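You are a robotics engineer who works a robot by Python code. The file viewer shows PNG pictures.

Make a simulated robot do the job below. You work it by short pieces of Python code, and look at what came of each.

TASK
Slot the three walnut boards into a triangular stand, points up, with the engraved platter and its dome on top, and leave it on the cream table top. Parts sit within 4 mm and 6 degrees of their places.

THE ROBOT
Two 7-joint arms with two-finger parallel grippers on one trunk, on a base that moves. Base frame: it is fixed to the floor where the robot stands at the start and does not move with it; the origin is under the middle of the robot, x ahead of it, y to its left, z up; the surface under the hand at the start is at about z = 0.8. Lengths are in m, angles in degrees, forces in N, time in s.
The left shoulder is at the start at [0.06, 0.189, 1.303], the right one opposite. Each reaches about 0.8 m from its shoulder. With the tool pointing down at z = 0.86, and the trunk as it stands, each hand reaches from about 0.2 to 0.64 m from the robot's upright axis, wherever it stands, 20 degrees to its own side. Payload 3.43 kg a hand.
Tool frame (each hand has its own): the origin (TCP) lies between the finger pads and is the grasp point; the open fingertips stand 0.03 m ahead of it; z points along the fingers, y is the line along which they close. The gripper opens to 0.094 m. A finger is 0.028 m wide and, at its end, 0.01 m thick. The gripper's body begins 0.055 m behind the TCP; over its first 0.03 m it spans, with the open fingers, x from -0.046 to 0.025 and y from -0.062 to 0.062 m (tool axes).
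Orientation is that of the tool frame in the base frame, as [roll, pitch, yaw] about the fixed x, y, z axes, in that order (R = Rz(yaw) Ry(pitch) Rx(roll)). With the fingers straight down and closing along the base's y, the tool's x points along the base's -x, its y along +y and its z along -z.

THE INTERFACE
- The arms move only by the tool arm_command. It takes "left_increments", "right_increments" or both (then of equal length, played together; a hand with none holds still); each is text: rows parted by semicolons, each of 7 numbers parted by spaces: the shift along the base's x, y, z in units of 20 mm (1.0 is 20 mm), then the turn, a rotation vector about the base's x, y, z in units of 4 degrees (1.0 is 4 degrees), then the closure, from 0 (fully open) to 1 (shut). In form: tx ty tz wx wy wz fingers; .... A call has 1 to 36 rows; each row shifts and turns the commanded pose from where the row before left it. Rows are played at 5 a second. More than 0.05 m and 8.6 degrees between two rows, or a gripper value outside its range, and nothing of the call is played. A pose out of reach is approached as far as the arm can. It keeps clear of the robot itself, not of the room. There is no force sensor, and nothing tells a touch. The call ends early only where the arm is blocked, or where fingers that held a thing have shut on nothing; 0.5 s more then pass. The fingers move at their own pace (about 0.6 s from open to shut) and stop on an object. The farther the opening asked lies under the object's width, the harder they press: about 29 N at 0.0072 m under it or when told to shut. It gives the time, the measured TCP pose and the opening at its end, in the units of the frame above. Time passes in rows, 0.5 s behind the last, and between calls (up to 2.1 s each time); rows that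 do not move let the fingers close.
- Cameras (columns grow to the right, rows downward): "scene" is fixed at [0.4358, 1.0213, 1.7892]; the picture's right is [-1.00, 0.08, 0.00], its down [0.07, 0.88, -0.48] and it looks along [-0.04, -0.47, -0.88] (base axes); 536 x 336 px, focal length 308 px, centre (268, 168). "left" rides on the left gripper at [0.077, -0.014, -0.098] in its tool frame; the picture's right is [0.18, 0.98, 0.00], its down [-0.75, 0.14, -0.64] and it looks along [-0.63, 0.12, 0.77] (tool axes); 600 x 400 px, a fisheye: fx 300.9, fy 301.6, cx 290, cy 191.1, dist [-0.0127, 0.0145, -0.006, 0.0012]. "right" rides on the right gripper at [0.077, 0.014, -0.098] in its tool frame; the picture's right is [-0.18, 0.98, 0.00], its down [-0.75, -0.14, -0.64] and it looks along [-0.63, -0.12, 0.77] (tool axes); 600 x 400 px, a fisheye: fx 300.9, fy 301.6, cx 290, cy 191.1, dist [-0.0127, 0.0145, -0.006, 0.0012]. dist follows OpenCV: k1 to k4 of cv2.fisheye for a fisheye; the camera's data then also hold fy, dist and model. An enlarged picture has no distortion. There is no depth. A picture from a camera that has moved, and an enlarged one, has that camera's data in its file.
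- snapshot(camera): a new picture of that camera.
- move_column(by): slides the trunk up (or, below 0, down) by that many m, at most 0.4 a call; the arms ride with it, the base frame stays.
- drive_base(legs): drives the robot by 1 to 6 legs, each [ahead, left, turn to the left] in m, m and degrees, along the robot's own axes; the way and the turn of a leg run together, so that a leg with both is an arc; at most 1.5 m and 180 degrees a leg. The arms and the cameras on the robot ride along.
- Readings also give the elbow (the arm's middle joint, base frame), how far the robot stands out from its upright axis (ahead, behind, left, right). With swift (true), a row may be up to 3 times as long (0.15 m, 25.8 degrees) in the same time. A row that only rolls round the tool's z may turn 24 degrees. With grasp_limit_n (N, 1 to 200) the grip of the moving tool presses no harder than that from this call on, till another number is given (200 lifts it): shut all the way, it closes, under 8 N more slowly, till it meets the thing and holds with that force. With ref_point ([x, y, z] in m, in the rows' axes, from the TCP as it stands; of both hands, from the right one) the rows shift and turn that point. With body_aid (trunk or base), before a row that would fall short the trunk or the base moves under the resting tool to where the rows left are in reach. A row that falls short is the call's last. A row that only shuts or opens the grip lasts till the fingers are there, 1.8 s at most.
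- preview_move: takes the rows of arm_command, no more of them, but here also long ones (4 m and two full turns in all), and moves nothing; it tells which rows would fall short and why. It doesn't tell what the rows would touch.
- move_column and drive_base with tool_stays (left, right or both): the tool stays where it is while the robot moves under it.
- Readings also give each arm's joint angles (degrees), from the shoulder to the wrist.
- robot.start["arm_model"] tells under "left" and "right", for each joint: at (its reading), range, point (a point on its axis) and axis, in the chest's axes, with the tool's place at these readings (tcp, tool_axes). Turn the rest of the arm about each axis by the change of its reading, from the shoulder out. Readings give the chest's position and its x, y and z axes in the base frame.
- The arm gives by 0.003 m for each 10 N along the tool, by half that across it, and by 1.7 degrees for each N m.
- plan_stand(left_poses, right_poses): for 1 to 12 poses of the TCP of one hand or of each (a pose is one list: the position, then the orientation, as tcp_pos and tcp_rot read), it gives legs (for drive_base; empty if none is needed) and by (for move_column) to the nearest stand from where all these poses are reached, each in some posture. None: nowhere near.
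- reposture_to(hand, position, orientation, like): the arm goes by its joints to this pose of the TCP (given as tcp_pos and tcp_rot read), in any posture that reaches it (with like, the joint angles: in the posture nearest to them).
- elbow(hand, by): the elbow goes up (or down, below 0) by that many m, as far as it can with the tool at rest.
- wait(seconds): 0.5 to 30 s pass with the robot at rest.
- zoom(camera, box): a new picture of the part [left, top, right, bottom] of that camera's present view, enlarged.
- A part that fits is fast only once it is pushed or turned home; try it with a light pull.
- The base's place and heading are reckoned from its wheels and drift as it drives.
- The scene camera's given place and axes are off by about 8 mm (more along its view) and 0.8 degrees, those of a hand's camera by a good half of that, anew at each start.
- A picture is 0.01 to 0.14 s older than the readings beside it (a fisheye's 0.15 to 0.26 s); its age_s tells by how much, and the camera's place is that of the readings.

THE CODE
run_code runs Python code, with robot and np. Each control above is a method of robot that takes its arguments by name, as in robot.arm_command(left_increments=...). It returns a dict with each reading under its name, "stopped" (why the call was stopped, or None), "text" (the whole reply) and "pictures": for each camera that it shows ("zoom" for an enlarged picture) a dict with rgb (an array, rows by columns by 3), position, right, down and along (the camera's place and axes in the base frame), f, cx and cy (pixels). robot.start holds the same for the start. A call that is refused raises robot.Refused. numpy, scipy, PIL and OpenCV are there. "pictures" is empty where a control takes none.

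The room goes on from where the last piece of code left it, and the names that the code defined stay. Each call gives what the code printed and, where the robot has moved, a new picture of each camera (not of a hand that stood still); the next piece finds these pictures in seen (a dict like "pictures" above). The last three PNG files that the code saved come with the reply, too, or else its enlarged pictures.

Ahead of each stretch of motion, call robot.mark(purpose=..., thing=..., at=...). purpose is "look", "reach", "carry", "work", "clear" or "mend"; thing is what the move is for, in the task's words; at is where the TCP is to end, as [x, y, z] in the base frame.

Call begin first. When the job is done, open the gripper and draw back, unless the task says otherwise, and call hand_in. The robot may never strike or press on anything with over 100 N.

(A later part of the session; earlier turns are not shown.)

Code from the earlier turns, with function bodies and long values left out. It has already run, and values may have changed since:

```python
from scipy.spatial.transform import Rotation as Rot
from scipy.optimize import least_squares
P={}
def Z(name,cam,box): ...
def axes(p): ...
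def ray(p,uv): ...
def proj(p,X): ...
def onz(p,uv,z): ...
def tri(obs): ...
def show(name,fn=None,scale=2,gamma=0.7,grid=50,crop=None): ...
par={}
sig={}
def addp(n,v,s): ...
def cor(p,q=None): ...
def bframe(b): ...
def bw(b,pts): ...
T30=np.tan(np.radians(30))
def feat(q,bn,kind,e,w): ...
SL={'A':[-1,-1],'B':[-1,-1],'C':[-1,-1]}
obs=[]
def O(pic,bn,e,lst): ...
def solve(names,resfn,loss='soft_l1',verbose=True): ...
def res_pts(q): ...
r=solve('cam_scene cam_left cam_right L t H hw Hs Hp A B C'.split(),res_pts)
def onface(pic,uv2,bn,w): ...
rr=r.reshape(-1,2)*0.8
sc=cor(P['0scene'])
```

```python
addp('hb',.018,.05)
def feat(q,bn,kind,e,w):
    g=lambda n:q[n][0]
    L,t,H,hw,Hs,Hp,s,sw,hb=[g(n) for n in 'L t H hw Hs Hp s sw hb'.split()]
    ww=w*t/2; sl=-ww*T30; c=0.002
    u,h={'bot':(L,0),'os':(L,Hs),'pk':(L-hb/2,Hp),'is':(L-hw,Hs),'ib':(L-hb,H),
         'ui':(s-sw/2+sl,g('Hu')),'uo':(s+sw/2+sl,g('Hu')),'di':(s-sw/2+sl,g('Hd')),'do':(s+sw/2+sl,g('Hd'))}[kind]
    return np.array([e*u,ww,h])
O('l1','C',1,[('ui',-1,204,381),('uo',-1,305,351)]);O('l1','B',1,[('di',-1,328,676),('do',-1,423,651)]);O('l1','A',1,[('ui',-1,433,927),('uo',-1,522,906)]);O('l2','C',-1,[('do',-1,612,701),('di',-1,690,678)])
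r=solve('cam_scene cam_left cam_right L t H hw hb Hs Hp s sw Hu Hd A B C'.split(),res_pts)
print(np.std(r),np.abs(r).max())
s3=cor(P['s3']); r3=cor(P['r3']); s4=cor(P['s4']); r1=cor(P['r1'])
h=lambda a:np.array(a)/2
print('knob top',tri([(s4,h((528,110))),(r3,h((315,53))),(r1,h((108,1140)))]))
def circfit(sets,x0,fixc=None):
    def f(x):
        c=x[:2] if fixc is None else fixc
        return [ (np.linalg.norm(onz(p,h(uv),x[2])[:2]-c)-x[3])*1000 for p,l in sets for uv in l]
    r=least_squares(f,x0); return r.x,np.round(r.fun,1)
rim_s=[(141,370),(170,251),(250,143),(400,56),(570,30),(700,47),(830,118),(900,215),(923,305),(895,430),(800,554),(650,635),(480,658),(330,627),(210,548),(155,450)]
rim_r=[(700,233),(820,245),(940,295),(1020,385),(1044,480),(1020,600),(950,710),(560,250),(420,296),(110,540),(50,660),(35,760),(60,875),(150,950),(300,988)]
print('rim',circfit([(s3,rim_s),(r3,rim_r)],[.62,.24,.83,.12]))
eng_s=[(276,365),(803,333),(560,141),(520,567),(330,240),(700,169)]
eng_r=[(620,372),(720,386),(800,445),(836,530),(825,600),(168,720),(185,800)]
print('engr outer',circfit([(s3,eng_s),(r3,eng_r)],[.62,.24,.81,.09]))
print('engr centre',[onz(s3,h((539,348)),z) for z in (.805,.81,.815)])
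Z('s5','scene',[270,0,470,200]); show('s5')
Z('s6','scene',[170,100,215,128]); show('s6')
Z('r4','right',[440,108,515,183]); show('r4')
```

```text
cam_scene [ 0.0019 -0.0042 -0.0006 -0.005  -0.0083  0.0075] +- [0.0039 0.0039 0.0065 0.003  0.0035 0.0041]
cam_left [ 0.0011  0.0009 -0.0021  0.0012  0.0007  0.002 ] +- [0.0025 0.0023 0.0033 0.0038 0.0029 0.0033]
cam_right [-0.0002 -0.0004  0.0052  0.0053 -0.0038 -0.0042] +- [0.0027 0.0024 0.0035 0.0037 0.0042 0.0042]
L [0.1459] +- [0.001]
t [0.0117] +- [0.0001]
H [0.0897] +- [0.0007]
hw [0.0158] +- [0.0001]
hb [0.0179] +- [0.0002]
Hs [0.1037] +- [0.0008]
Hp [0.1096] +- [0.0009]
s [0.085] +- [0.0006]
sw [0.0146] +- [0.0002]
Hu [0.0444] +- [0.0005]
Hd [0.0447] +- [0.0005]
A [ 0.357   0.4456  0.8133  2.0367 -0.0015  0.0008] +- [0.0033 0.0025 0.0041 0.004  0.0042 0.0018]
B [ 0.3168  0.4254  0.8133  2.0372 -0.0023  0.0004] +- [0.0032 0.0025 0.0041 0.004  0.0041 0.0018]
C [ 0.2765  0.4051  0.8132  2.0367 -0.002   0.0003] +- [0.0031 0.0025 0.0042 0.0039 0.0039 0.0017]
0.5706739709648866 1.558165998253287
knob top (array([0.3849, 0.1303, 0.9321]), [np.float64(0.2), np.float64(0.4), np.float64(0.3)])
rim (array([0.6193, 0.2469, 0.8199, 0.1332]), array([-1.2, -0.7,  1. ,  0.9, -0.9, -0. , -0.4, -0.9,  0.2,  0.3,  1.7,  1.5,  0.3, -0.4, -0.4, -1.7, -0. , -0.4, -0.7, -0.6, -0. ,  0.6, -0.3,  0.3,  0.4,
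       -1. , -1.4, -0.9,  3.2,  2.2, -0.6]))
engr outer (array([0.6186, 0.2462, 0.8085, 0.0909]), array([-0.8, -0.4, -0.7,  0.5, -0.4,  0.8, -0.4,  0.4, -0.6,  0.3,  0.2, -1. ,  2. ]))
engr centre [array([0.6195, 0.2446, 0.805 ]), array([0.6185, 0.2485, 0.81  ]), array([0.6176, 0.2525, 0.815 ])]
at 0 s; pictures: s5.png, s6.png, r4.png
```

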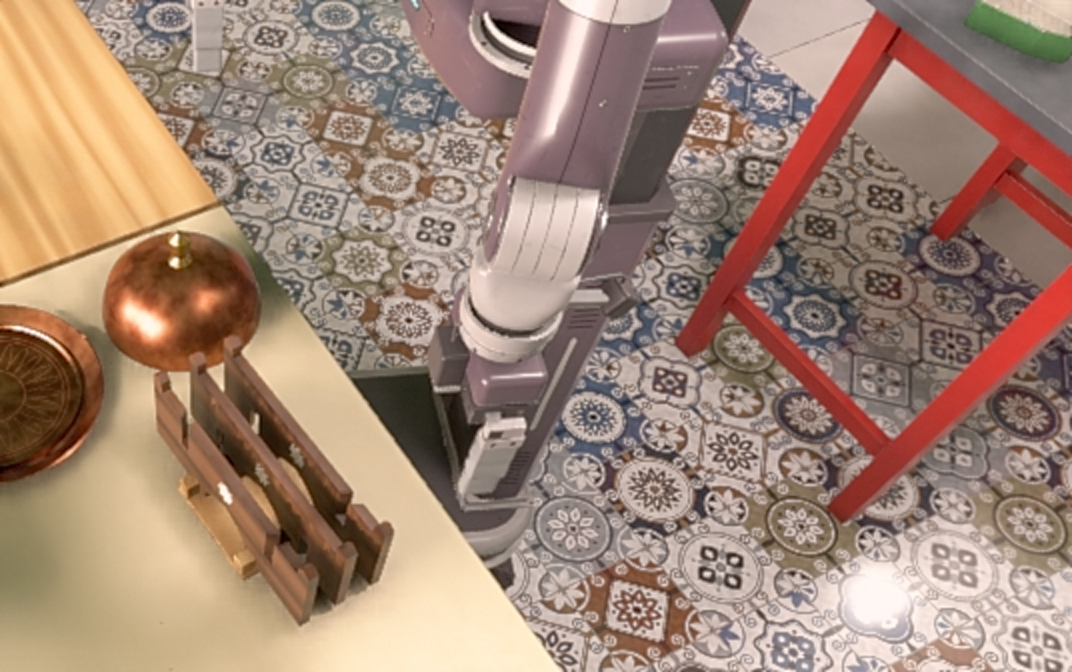

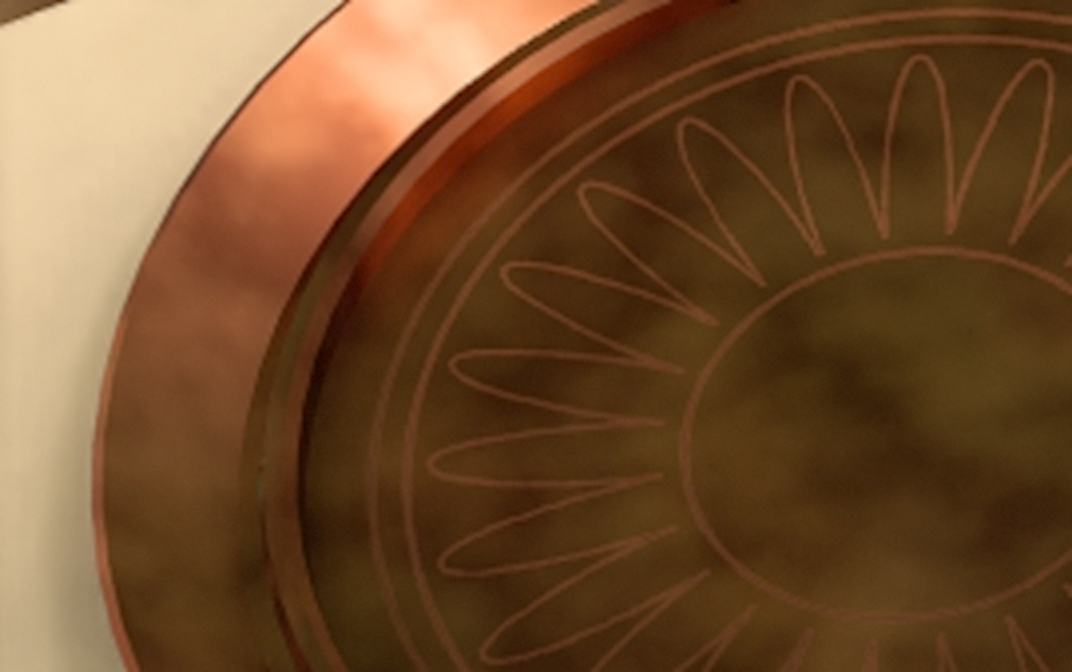

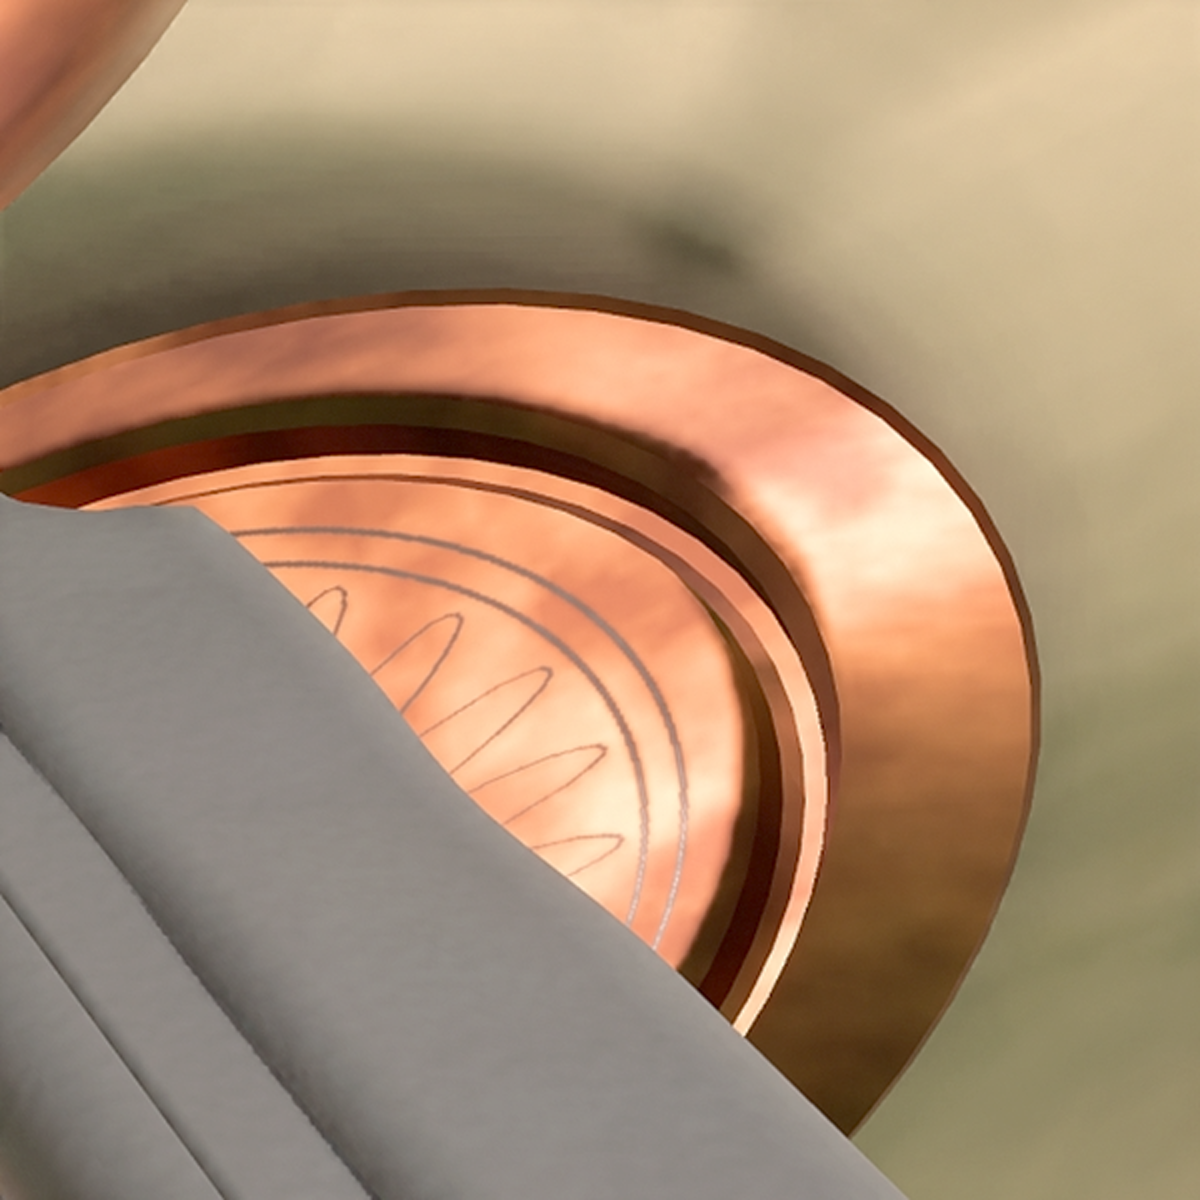

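```python
Z('s7','scene',[200,180,400,330]); show('s7')
Z('l3','left',[40,0,240,100]); show('l3')
Z('r5','right',[120,0,330,100]); show('r5')
```

```text
at 0 s; pictures: s7.png, l3.png, r5.png
```

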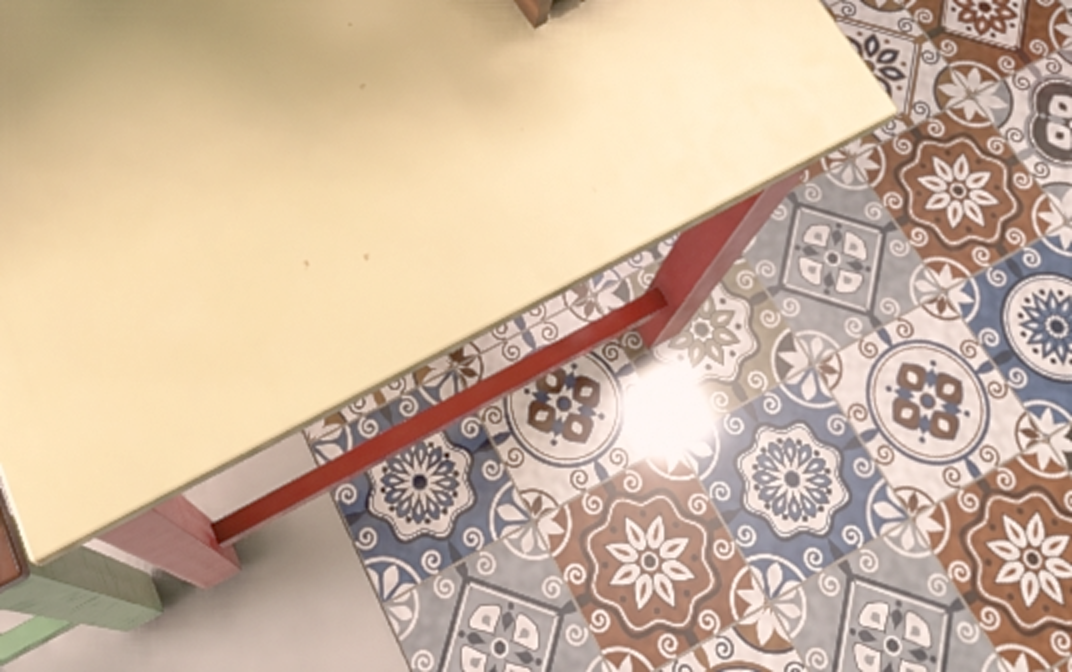

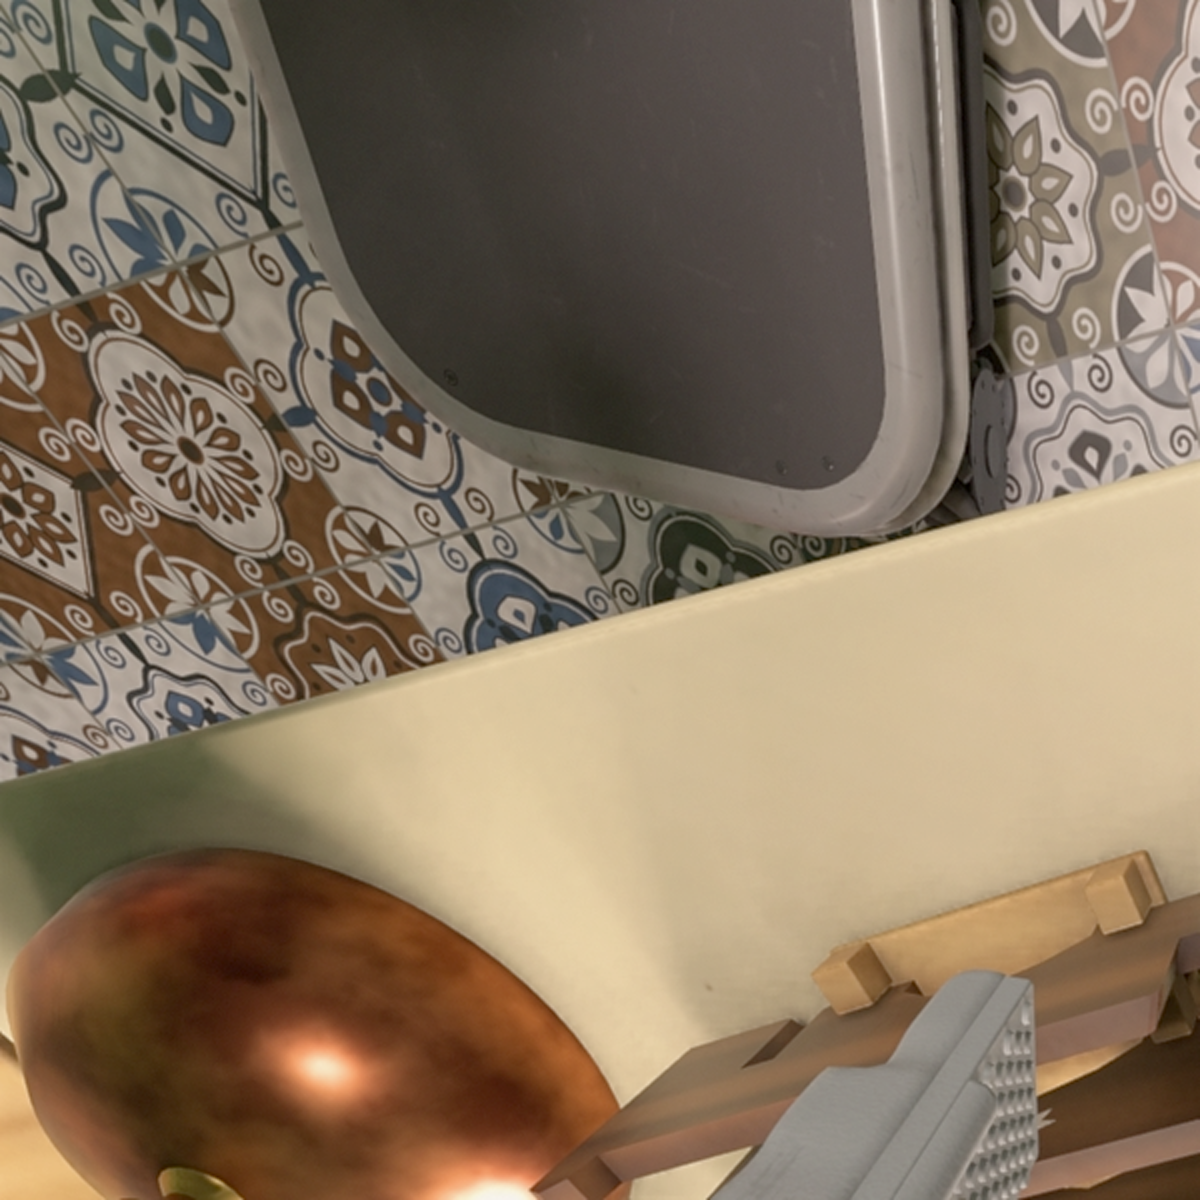

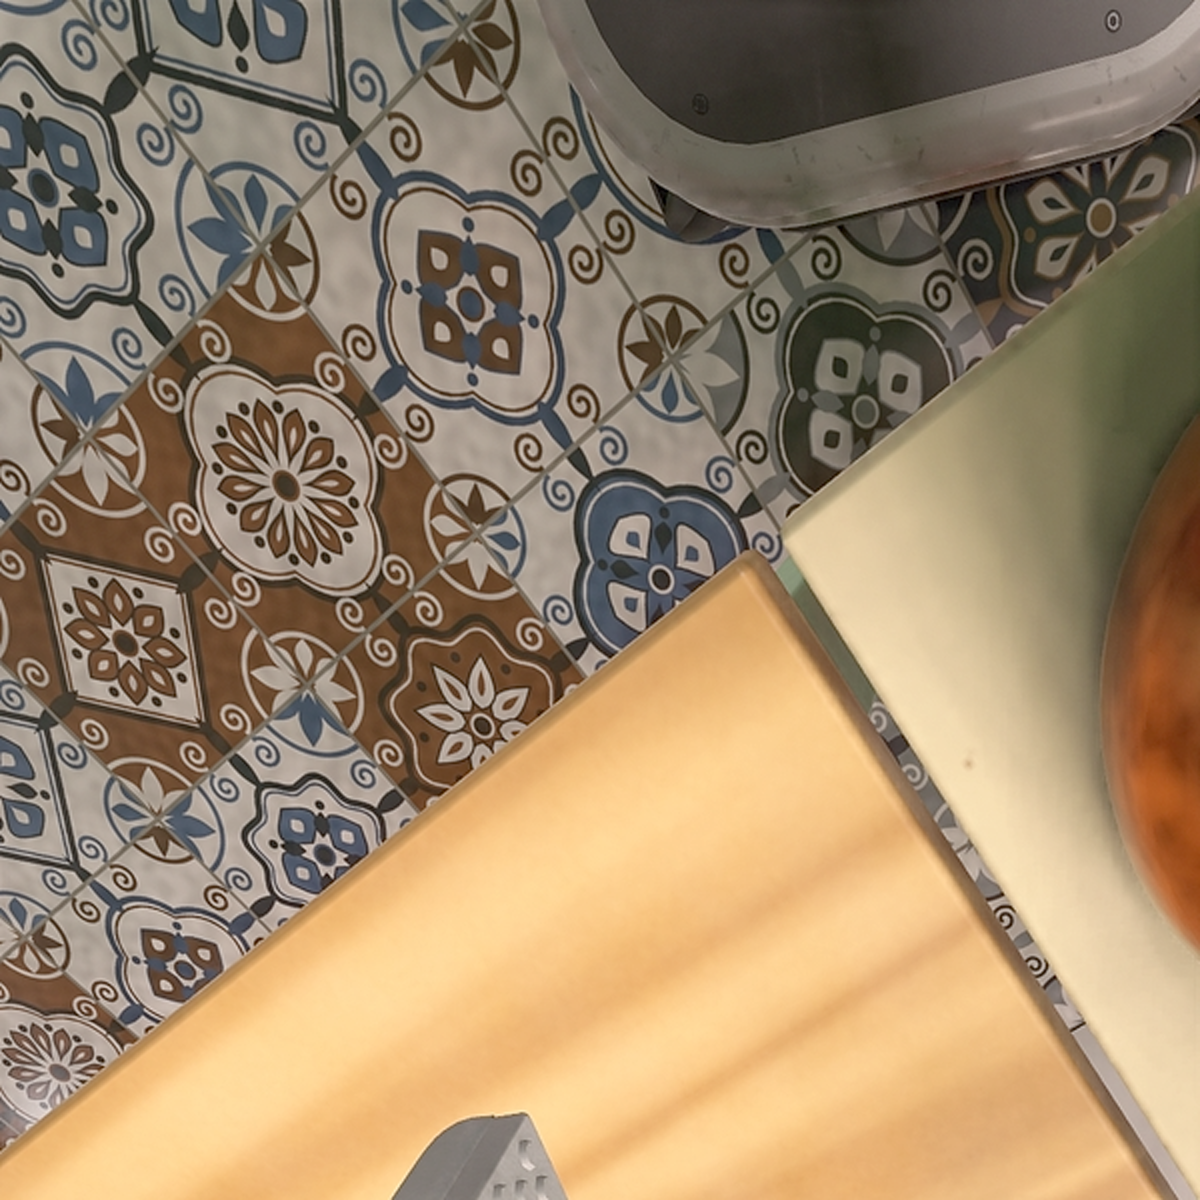

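```python
l3=cor(P['l3']); r5=cor(P['r5']); s7=cor(P['s7']); l2=cor(P['l2'])
print('screw',tri([(l3,h((450,378))),(r5,h((700,103)))]))
print('floor',tri([(l3,h((188,448))),(r5,h((286,484)))]),tri([(l3,h((377,388))),(r5,h((472,299)))]))
print('speck',tri([(l2,h((537,511))),(r1,h((368,827)))]),tri([(s4,h((519,97))),(r5,h((969,763)))]))
c0=onz(r5,h((783,527)),.805); c1=onz(s7,h((899,113)),.805); c2=onz(s7,h((35,562)),.805)
em=(c1-c0)[:2]; em/=np.linalg.norm(em); en=np.array([em[1],-em[0]])
nm=lambda X:np.array([(np.array(X)[:2]-c0[:2])@en,(np.array(X)[:2]-c0[:2])@em])
xy=lambda n,m:c0[:2]+n*en+m*em
print(c0,c1,c2,np.degrees(np.arctan2(en[1],en[0])),nm(c1),nm(c2))
print('leg',[nm(onz(s7,h(a),0)) for a in [(650,348),(675,335),(637,325),(207,589),(241,572)]])
print('base',[onz(r5,h(a),.15) for a in [(540,0),(650,180),(780,226),(1100,150),(1200,110)]])
print('base',[onz(l3,h(a),.1) for a in [(980,0),(1005,420),(990,510),(900,535)]])
print('robot',nm([0,0]),'platter',nm([.619,.247]),'dome',nm([.385,.13]),'rack',nm(par['B']))
s2=cor(P['s2']); print('rack corners',[nm(onz(s2,h(a),.805)) for a in [(108,128),(339,452)]])
print('peg',tri([(l2,h((862,453))),(r1,h((657,657)))]), tri([(l2,h((779,479))),(r1,h((606,690)))]))
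S=xy(.39,.50); Pc=np.array([.619,.247])
Lp=[[*par['C'][:2],.89,180,0,296.7],[*(S+.03*en+.045*em),.88,180,0,176.7],[*(Pc+.117*em),.84,180,0,202],[*(S+.117*em),.96,180,0,202]]
Rp=[[*(Pc-.117*em),.84,180,0,202],[*(S-.117*em),.93,180,0,202],[.385,.13,.93,180,0,202],[*S,1.03,180,0,202]]
print(robot.plan_stand(left_poses=Lp,right_poses=Rp)['text'])
print(robot.plan_stand(left_poses=Lp[:2])['text'])
```

```text
screw (array([ 0.1761, -0.1247,  0.2524]), [np.float64(0.7), np.float64(0.7)])
floor (array([ 0.2927, -0.5445,  0.0075]), [np.float64(0.2), np.float64(0.2)]) (array([ 0.2161, -0.355 ,  0.0103]), [np.float64(0.1), np.float64(0.1)])
speck (array([0.3121, 0.2808, 0.8047]), [np.float64(0.1), np.float64(0.1)]) (array([ 0.3806, -0.0075,  0.8052]), [np.float64(0.2), np.float64(0.2)])
[ 0.3147 -0.0438  0.805 ] [0.0294 0.6685 0.805 ] [0.6726 0.9277 0.805 ] 21.827584790231597 [0.     0.7674] [0.6935 0.7688]
leg [array([0.0612, 0.743 ]), array([0.0241, 0.7434]), array([0.0608, 0.7107]), array([0.6748, 0.7469]), array([0.6315, 0.7481])]
base [array([ 0.1076, -0.2161,  0.15  ]), array([ 0.1909, -0.1813,  0.15  ]), array([ 0.2254, -0.1105,  0.15  ]), array([0.2276, 0.086 , 0.15  ]), array([0.2214, 0.1457, 0.15  ])]
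base [array([-0.0883,  0.2085,  0.1   ]), array([0.1337, 0.2146, 0.1   ]), array([0.1969, 0.1988, 0.1   ]), array([0.2293, 0.1199, 0.1   ])]
robot [-0.2759  0.1577] platter [0.3906 0.1569] dome [0.1299 0.1352] rack [0.1764 0.4348]
rack corners [array([0.2498, 0.372 ]), array([0.2387, 0.5065])]
peg (array([0.2769, 0.3511, 0.8338]), [np.float64(0.4), np.float64(0.4)]) (array([0.2833, 0.3375, 0.8339]), [np.float64(0.0), np.float64(0.0)])
legs: None
by: None
legs: [[0.075, 0.3, 0.0]]
by: 0.0
at 0 s; pictures: scene
```

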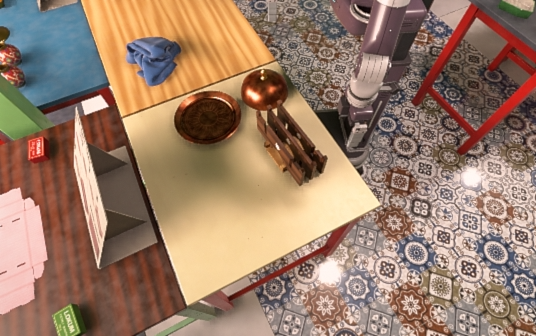

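```python
def Rd(yaw,lean=None):
    R=Rot.from_euler('xyz',[180,0,yaw],degrees=True)
    return R if lean is None else Rot.from_rotvec(np.radians(lean))*R
last=robot.start
def pose(hand,r=None):
    r=r or last
    return np.array(r[hand+'_tcp_pos'],float),Rot.from_euler('xyz',r[hand+'_tcp_rot'],degrees=True)
def rows_from(ps):
    out=[]
    for (p0,R0,g0),(p1,R1,g1) in zip(ps[:-1],ps[1:]):
        d=(np.array(p1)-p0)/0.02; w=np.degrees((R1*R0.inv()).as_rotvec())/4
        out.append(' '.join('%.4f'%x for x in [*d,*w,min(1,max(0,g1))]))
    return '; '.join(out)
G=lambda gap:1-gap/0.094
n0,m0=-0.12,0.33
def rel(n,m,z): return np.array([n-n0+0.004,m-m0,z])
def pv(hand,wps):
    p,R=pose(hand); ps=[(p,R,0)]+[(a,b,0.7) for a,b in wps]
    print(robot.preview_move(**{hand+'_increments':rows_from(ps)})['text'])
def pv2(Lw,Rw):
    kw={}
    for hand,wps in (('left',Lw),('right',Rw)):
        p,R=pose(hand); kw[hand+'_increments']=rows_from([(p,R,0)]+[(a,b,0.7) for a,b in wps])
    print(robot.preview_move(**kw)['text'])
park=(rel(.33,.10,1.05),Rd(235))
Lw=[(rel(.22,.44,1.0),Rd(95)),(rel(.22,.44,.89),Rd(95)),(rel(.336,.52,.88),Rd(90)),(rel(.25,.5,1.0),Rd(180)),(rel(.131,.43,1.0),Rd(275)),(rel(.131,.43,.89),Rd(275)),(rel(.131,.43,1.03),Rd(275)),(rel(.41,.56,1.03),Rd(150)),(rel(.41,.56,.88),Rd(150))]
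pv2(Lw,[park]*len(Lw))
pv2([(rel(.391,.274,.95),Rd(180)),(rel(.391,.274,.835),Rd(180)),(rel(.391,.274,.97),Rd(180)),(rel(.385,.637,.97),Rd(180)),(rel(.385,.637,.92),Rd(180))],
    [(rel(.391,.04,.95),Rd(180)),(rel(.391,.04,.835),Rd(180)),(rel(.391,.04,.97),Rd(180)),(rel(.385,.403,.97),Rd(180)),(rel(.385,.403,.92),Rd(180))])
pl=(rel(.2,.8,1.1),Rd(180))
Rl=lambda yaw,a:Rd(yaw)*Rot.from_euler('y',-a,degrees=True)
print(Rl(180,20).as_matrix())
Rw=[(rel(.13,.135,1.0),Rl(260,18)),(rel(.13,.135,.92),Rl(260,18)),(rel(.13,.135,1.06),Rl(260,18)),(rel(.385,.52,1.06),Rl(225,18)),(rel(.385,.52,1.01),Rl(225,18))]
pv2([pl]*5,Rw)
```

```text
every row is in reach
every row is in reach
[[-0.9397  0.      0.342 ]
 [ 0.      1.      0.    ]
 [-0.342   0.     -0.9397]]
right hand would fall short: row 2 (row 2: joint 3, 7 at its end (1 is at the shoulder); short by 0.029 m and 0.0 degrees; another posture of the arm reaches the last pose; with body_aid the robot looks for a place from which the rows are in reach)
at 0 s; pictures: scene
```

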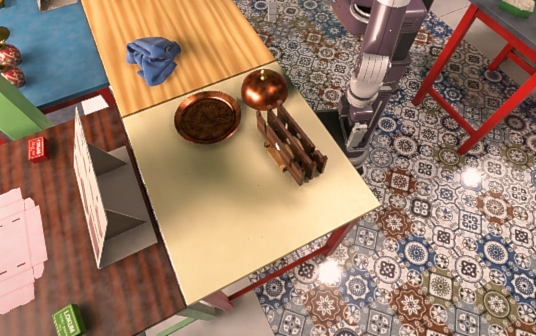

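```python
for y0,a in [(215,12),(235,12),(250,12),(240,15)]:
    Rw=[(rel(.13,.135,1.0),Rl(y0,a)),(rel(.13,.135,.93),Rl(y0,a)),(rel(.13,.135,1.06),Rl(y0,a)),(rel(.385,.52,1.06),Rl(222,a)),(rel(.385,.52,1.02),Rl(222,a))]
    pv2([pl]*5,Rw)
Lw=[(rel(.385,.637,1.0),Rd(180)),(rel(.13,.135,1.0),Rd(150)),(rel(.13,.135,.93),Rd(150)),(rel(.13,.135,1.06),Rd(150)),(rel(.385,.52,1.06),Rd(150))]
pv2(Lw,[(rel(.3,-.15,1.05),Rd(180))]*5)
Z('lf0a','left',[120,95,220,195]); Z('lf0b','left',[355,130,455,230]); Z('rf0a','right',[120,125,220,225]); Z('rf0b','right',[375,90,475,190])
show('lf0a',scale=2);show('lf0b',scale=2)
```

```text
right hand would fall short: row 1, 2, 3, 4, 5 (row 1: the arm would meet the robot's body; short by 0.059 m and 8.0 degrees; another posture of the arm reaches the last pose; with body_aid the robot looks for a place from which the rows are in reach)
right hand would fall short: row 2 (row 2: joint 3, 7 at its end (1 is at the shoulder); short by 0.036 m and 0.0 degrees; another posture of the arm reaches the last pose; with body_aid the robot looks for a place from which the rows are in reach)
right hand would fall short: row 2 (row 2: joint 3, 7 at its end (1 is at the shoulder); short by 0.023 m and 0.0 degrees; another posture of the arm reaches the last pose; with body_aid the robot looks for a place from which the rows are in reach)
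right hand would fall short: row 2 (row 2: joint 3, 7 at its end (1 is at the shoulder); short by 0.036 m and 1.0 degrees; another posture of the arm reaches the last pose; with body_aid the robot looks for a place from which the rows are in reach)
left hand would fall short: row 2, 4, 5 (row 2: the arm would meet the robot's body; short by 0.018 m and 1.0 degrees; another posture of the arm reaches the last pose; with body_aid the robot looks for a place from which the rows are in reach)
at 0 s; pictures: scene, lf0a.png, lf0b.png
```

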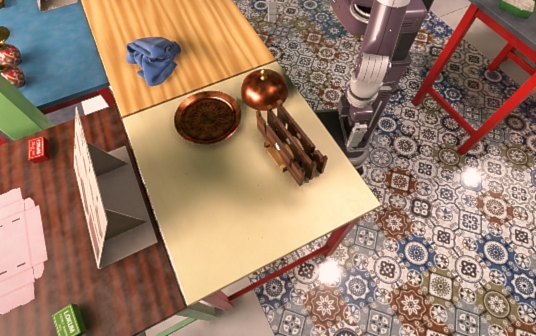

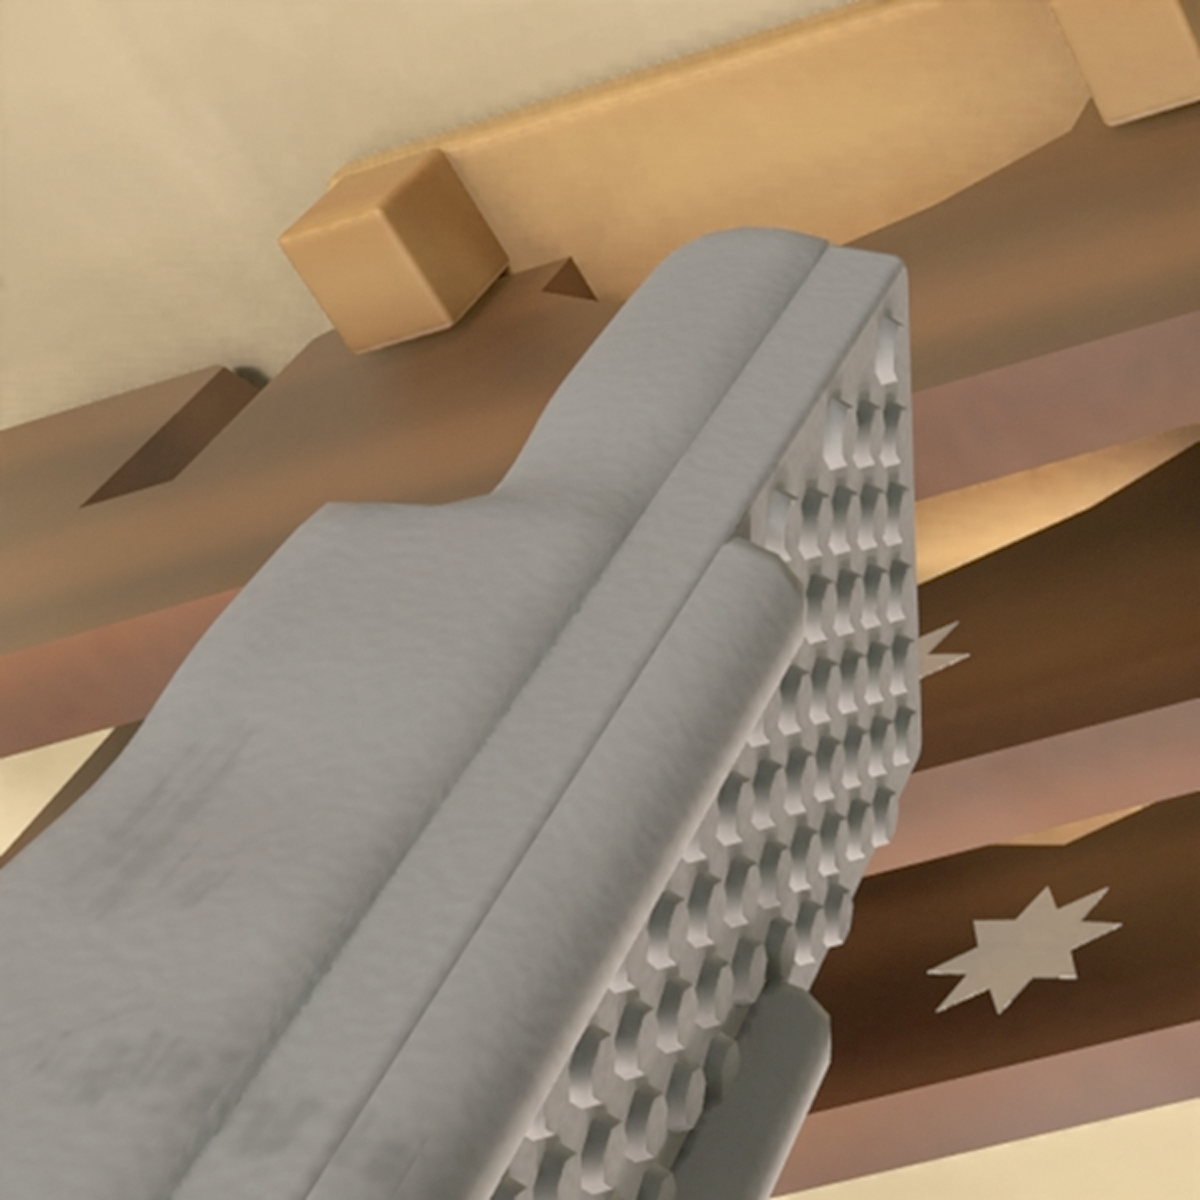

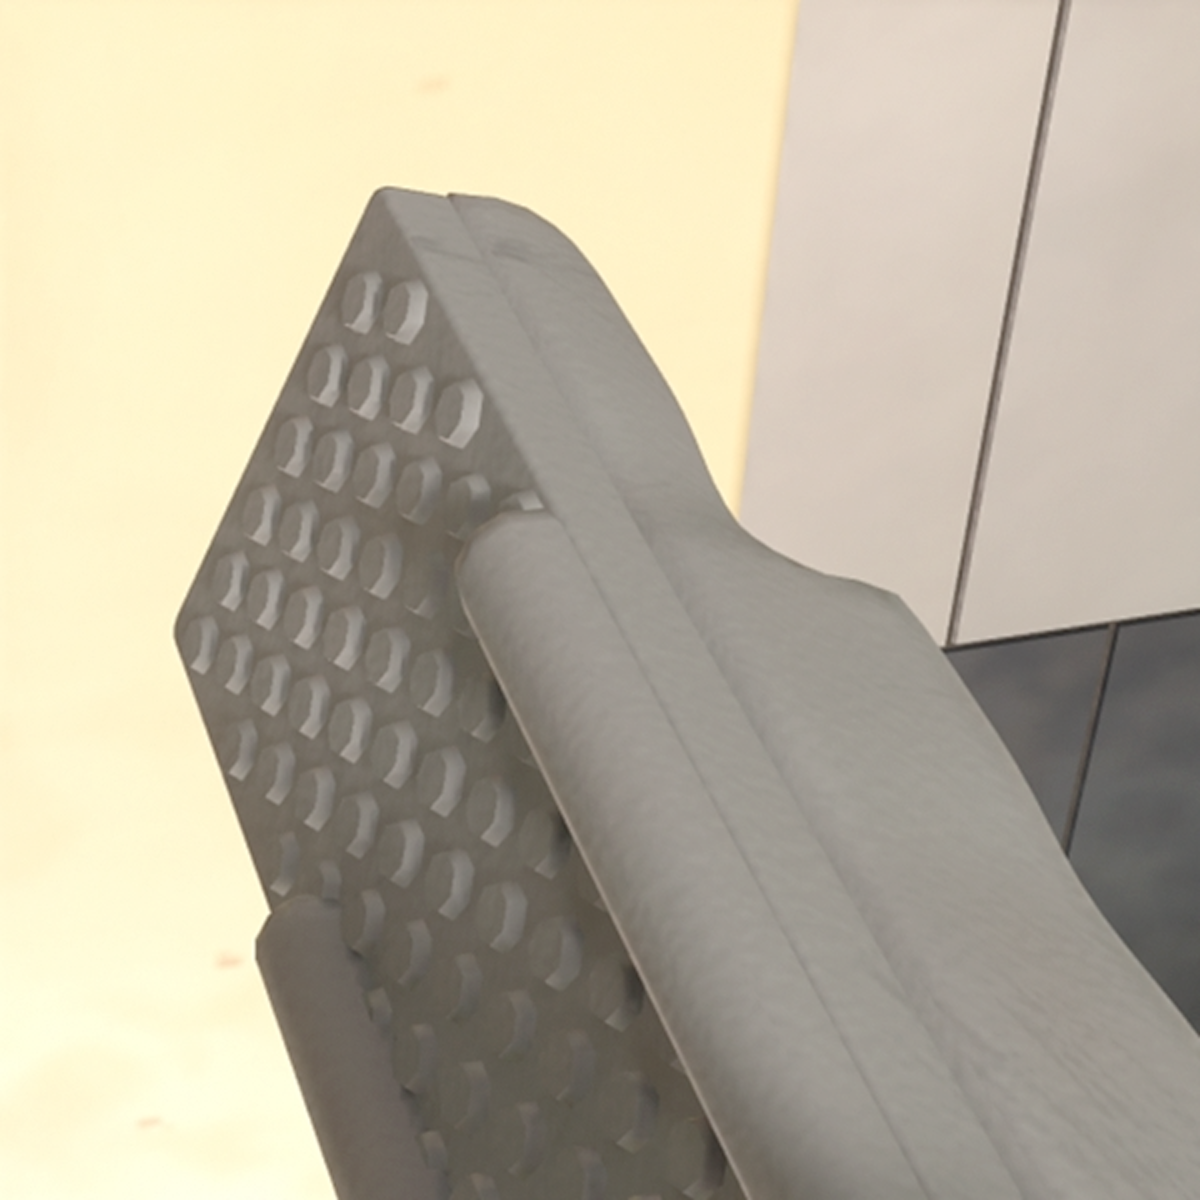

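```python
def toolray(pic,uv2,r):
    p=cor(P[pic]); o,d=ray(p,h(uv2)); t,R=pose(p['cam'],r); return R.inv().apply(o-t),R.inv().apply(d)
def symtri(a,ua,b,ub,r):
    o1,d1=toolray(a,ua,r); o2,d2=toolray(b,ub,r); m=np.array([1,-1,1]); o1=o1*m; d1=d1*m
    M1=np.eye(3)-np.outer(d1,d1); M2=np.eye(3)-np.outer(d2,d2); X=np.linalg.solve(M1+M2,M1@o1+M2@o2); return X*1000,np.linalg.norm(M1@(X-o1))*1000
for ua,ub in [((905,258),(381,186)),((921,755),(174,632)),((829,243),(449,196)),((329,502),(897,595)),((737,538),(550,512)),((803,590),(457,565)),((830,1020),(256,943))]:
    print(symtri('lf0a',ua,'lf0b',ub,robot.start))
n0,m0=-0.125,0.345
for dz in (0,0.06):
  for y0,a in [(180,0),(260,12),(280,12)]:
    Rw=[(rel(.3,.2,1.03+dz),Rl(200,a/2)),(rel(.2,.15,1.02+dz),Rl((200+y0)/2,a)),(rel(.13,.135,1.0+dz),Rl(y0,a)),(rel(.13,.135,.96+dz),Rl(y0,a)),(rel(.13,.135,.925+dz),Rl(y0,a)),(rel(.13,.135,1.06+dz),Rl(y0,a)),(rel(.385,.52,1.06+dz),Rl(222,a)),(rel(.385,.52,1.02+dz),Rl(222,a))]
    print(dz,y0,a,end=' '); pv2([pl]*len(Rw),Rw)
  pv2([(rel(.391,.274,z+dz),Rd(180)) for z in (.95,.835,.97)]+[(rel(.385,.637,z+dz),Rd(180)) for z in (.97,.92)],
    [(rel(.391,.04,z+dz),Rd(180)) for z in (.95,.835,.97)]+[(rel(.385,.403,z+dz),Rd(180)) for z in (.97,.92)])
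```

```text
(array([18.6758, 45.4702, 18.697 ]), np.float64(0.1622496264679324))
(array([-7.7958, 45.6345, 19.0757]), np.float64(0.10109240020738616))
(array([18.7602, 48.7224, 18.7001]), np.float64(0.17359531751011936))
(array([18.8571, 58.7485, -8.793 ]), np.float64(0.22968401621427395))
(array([18.6226, 45.244 , -6.4387]), np.float64(0.1802843439858367))
(array([15.3302, 43.4248, -5.1034]), np.float64(0.722922986831305))
(array([-6.3164, 43.5974, -4.7046]), np.float64(0.6999711226616921))
0 180 0 right hand would fall short: row 3, 6, 7, 8 (row 3: the arm would meet the robot's body; short by 0.006 m and 1.0 degrees; no clear posture reaches the last pose from here; it does with the base 0.1 m ahead and 0.0 to the left; it does with the tool turned by [15.0, -1.0, 0.0] degrees about the base axes; with body_aid the robot looks for a place from which the rows are in reach)
0 260 12 every row is in reach
0 280 12 every row is in reach
every row is in reach
0.06 180 0 right hand would fall short: row 3, 4, 5, 6, 7, 8 (row 3: the arm would meet the robot's body; short by 0.009 m and 1.0 degrees; no clear posture reaches the last pose from here; it does with the base 0.1 m ahead and 0.0 to the left; it does with the tool turned by [15.0, -1.0, 0.0] degrees about the base axes; with body_aid the robot looks for a place from which the rows are in reach)
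0.06 260 12 every row is in reach
0.06 280 12 every row is in reach
every row is in reach
at 0 s; pictures: scene
```

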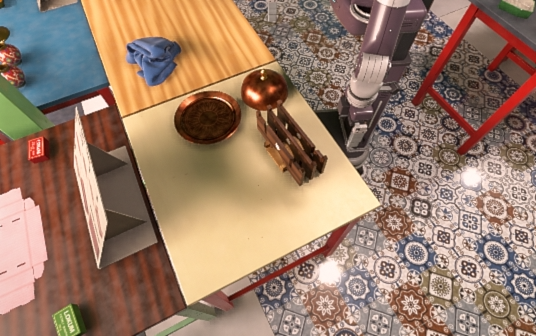

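```python
TH=np.degrees(np.arctan2(en[1],en[0]))
x0,y0,h0=robot.start['robot x, y, heading']
D=xy(-.255,m0)-[x0,y0]; th=np.radians(TH-h0)
a=-np.radians(h0)-th/2
b=np.array([[np.cos(a),-np.sin(a)],[np.sin(a),np.cos(a)]])@D/np.sinc(th/2/np.pi)
legs=[[float(b[0]),float(b[1]),float(np.degrees(th))],[0.13,0,0]]
print(legs)
robot.mark(purpose='reach',thing='walnut boards',at=[float(v) for v in (*xy(n0+.169,m0+.53),1.093)])
last=robot.drive_base(legs=legs); print(last['text']); print(nm(last['robot x, y, heading']))
```

```text
[[-0.01914795498515169, 0.1904528691969623, 21.9275847902316], [0.13, 0, 0]]
clock: 3.0
left_tcp_pos: [0.0357, 0.7856, 1.0933]
left_tcp_rot: [-179.8, -0.2, -158.5]
left_finger_gap: 0.094
left_joint angles: [71.5, 21.7, 28.6, 102.7, -0.1, 27.0, -71.4]
left_elbow: [0.0447, 0.628, 1.5256]
right_tcp_pos: [0.3925, 0.3686, 1.1135]
right_tcp_rot: [-179.8, -0.3, -158.4]
right_finger_gap: 0.0939
right_joint angles: [-34.4, 28.5, 9.3, 116.1, 0.0, 26.2, 34.3]
right_elbow: [0.3034, 0.2408, 1.5474]
trunk travel left (down, up): [-0.875, 0.115]
robot x, y, heading: [0.0662, 0.2307, 21.4]
stands out: [0.407, 0.261, 0.591, 0.278]
chest position: [0.0689, 0.2316, 1.3033]
chest axes: [[0.9298, 0.3679, -0.0024], [-0.3679, 0.9298, -0.0015], [0.0016, 0.0022, 1.0]]
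[-0.1286  0.3473]
at 3 s; pictures: scene, right, left
```

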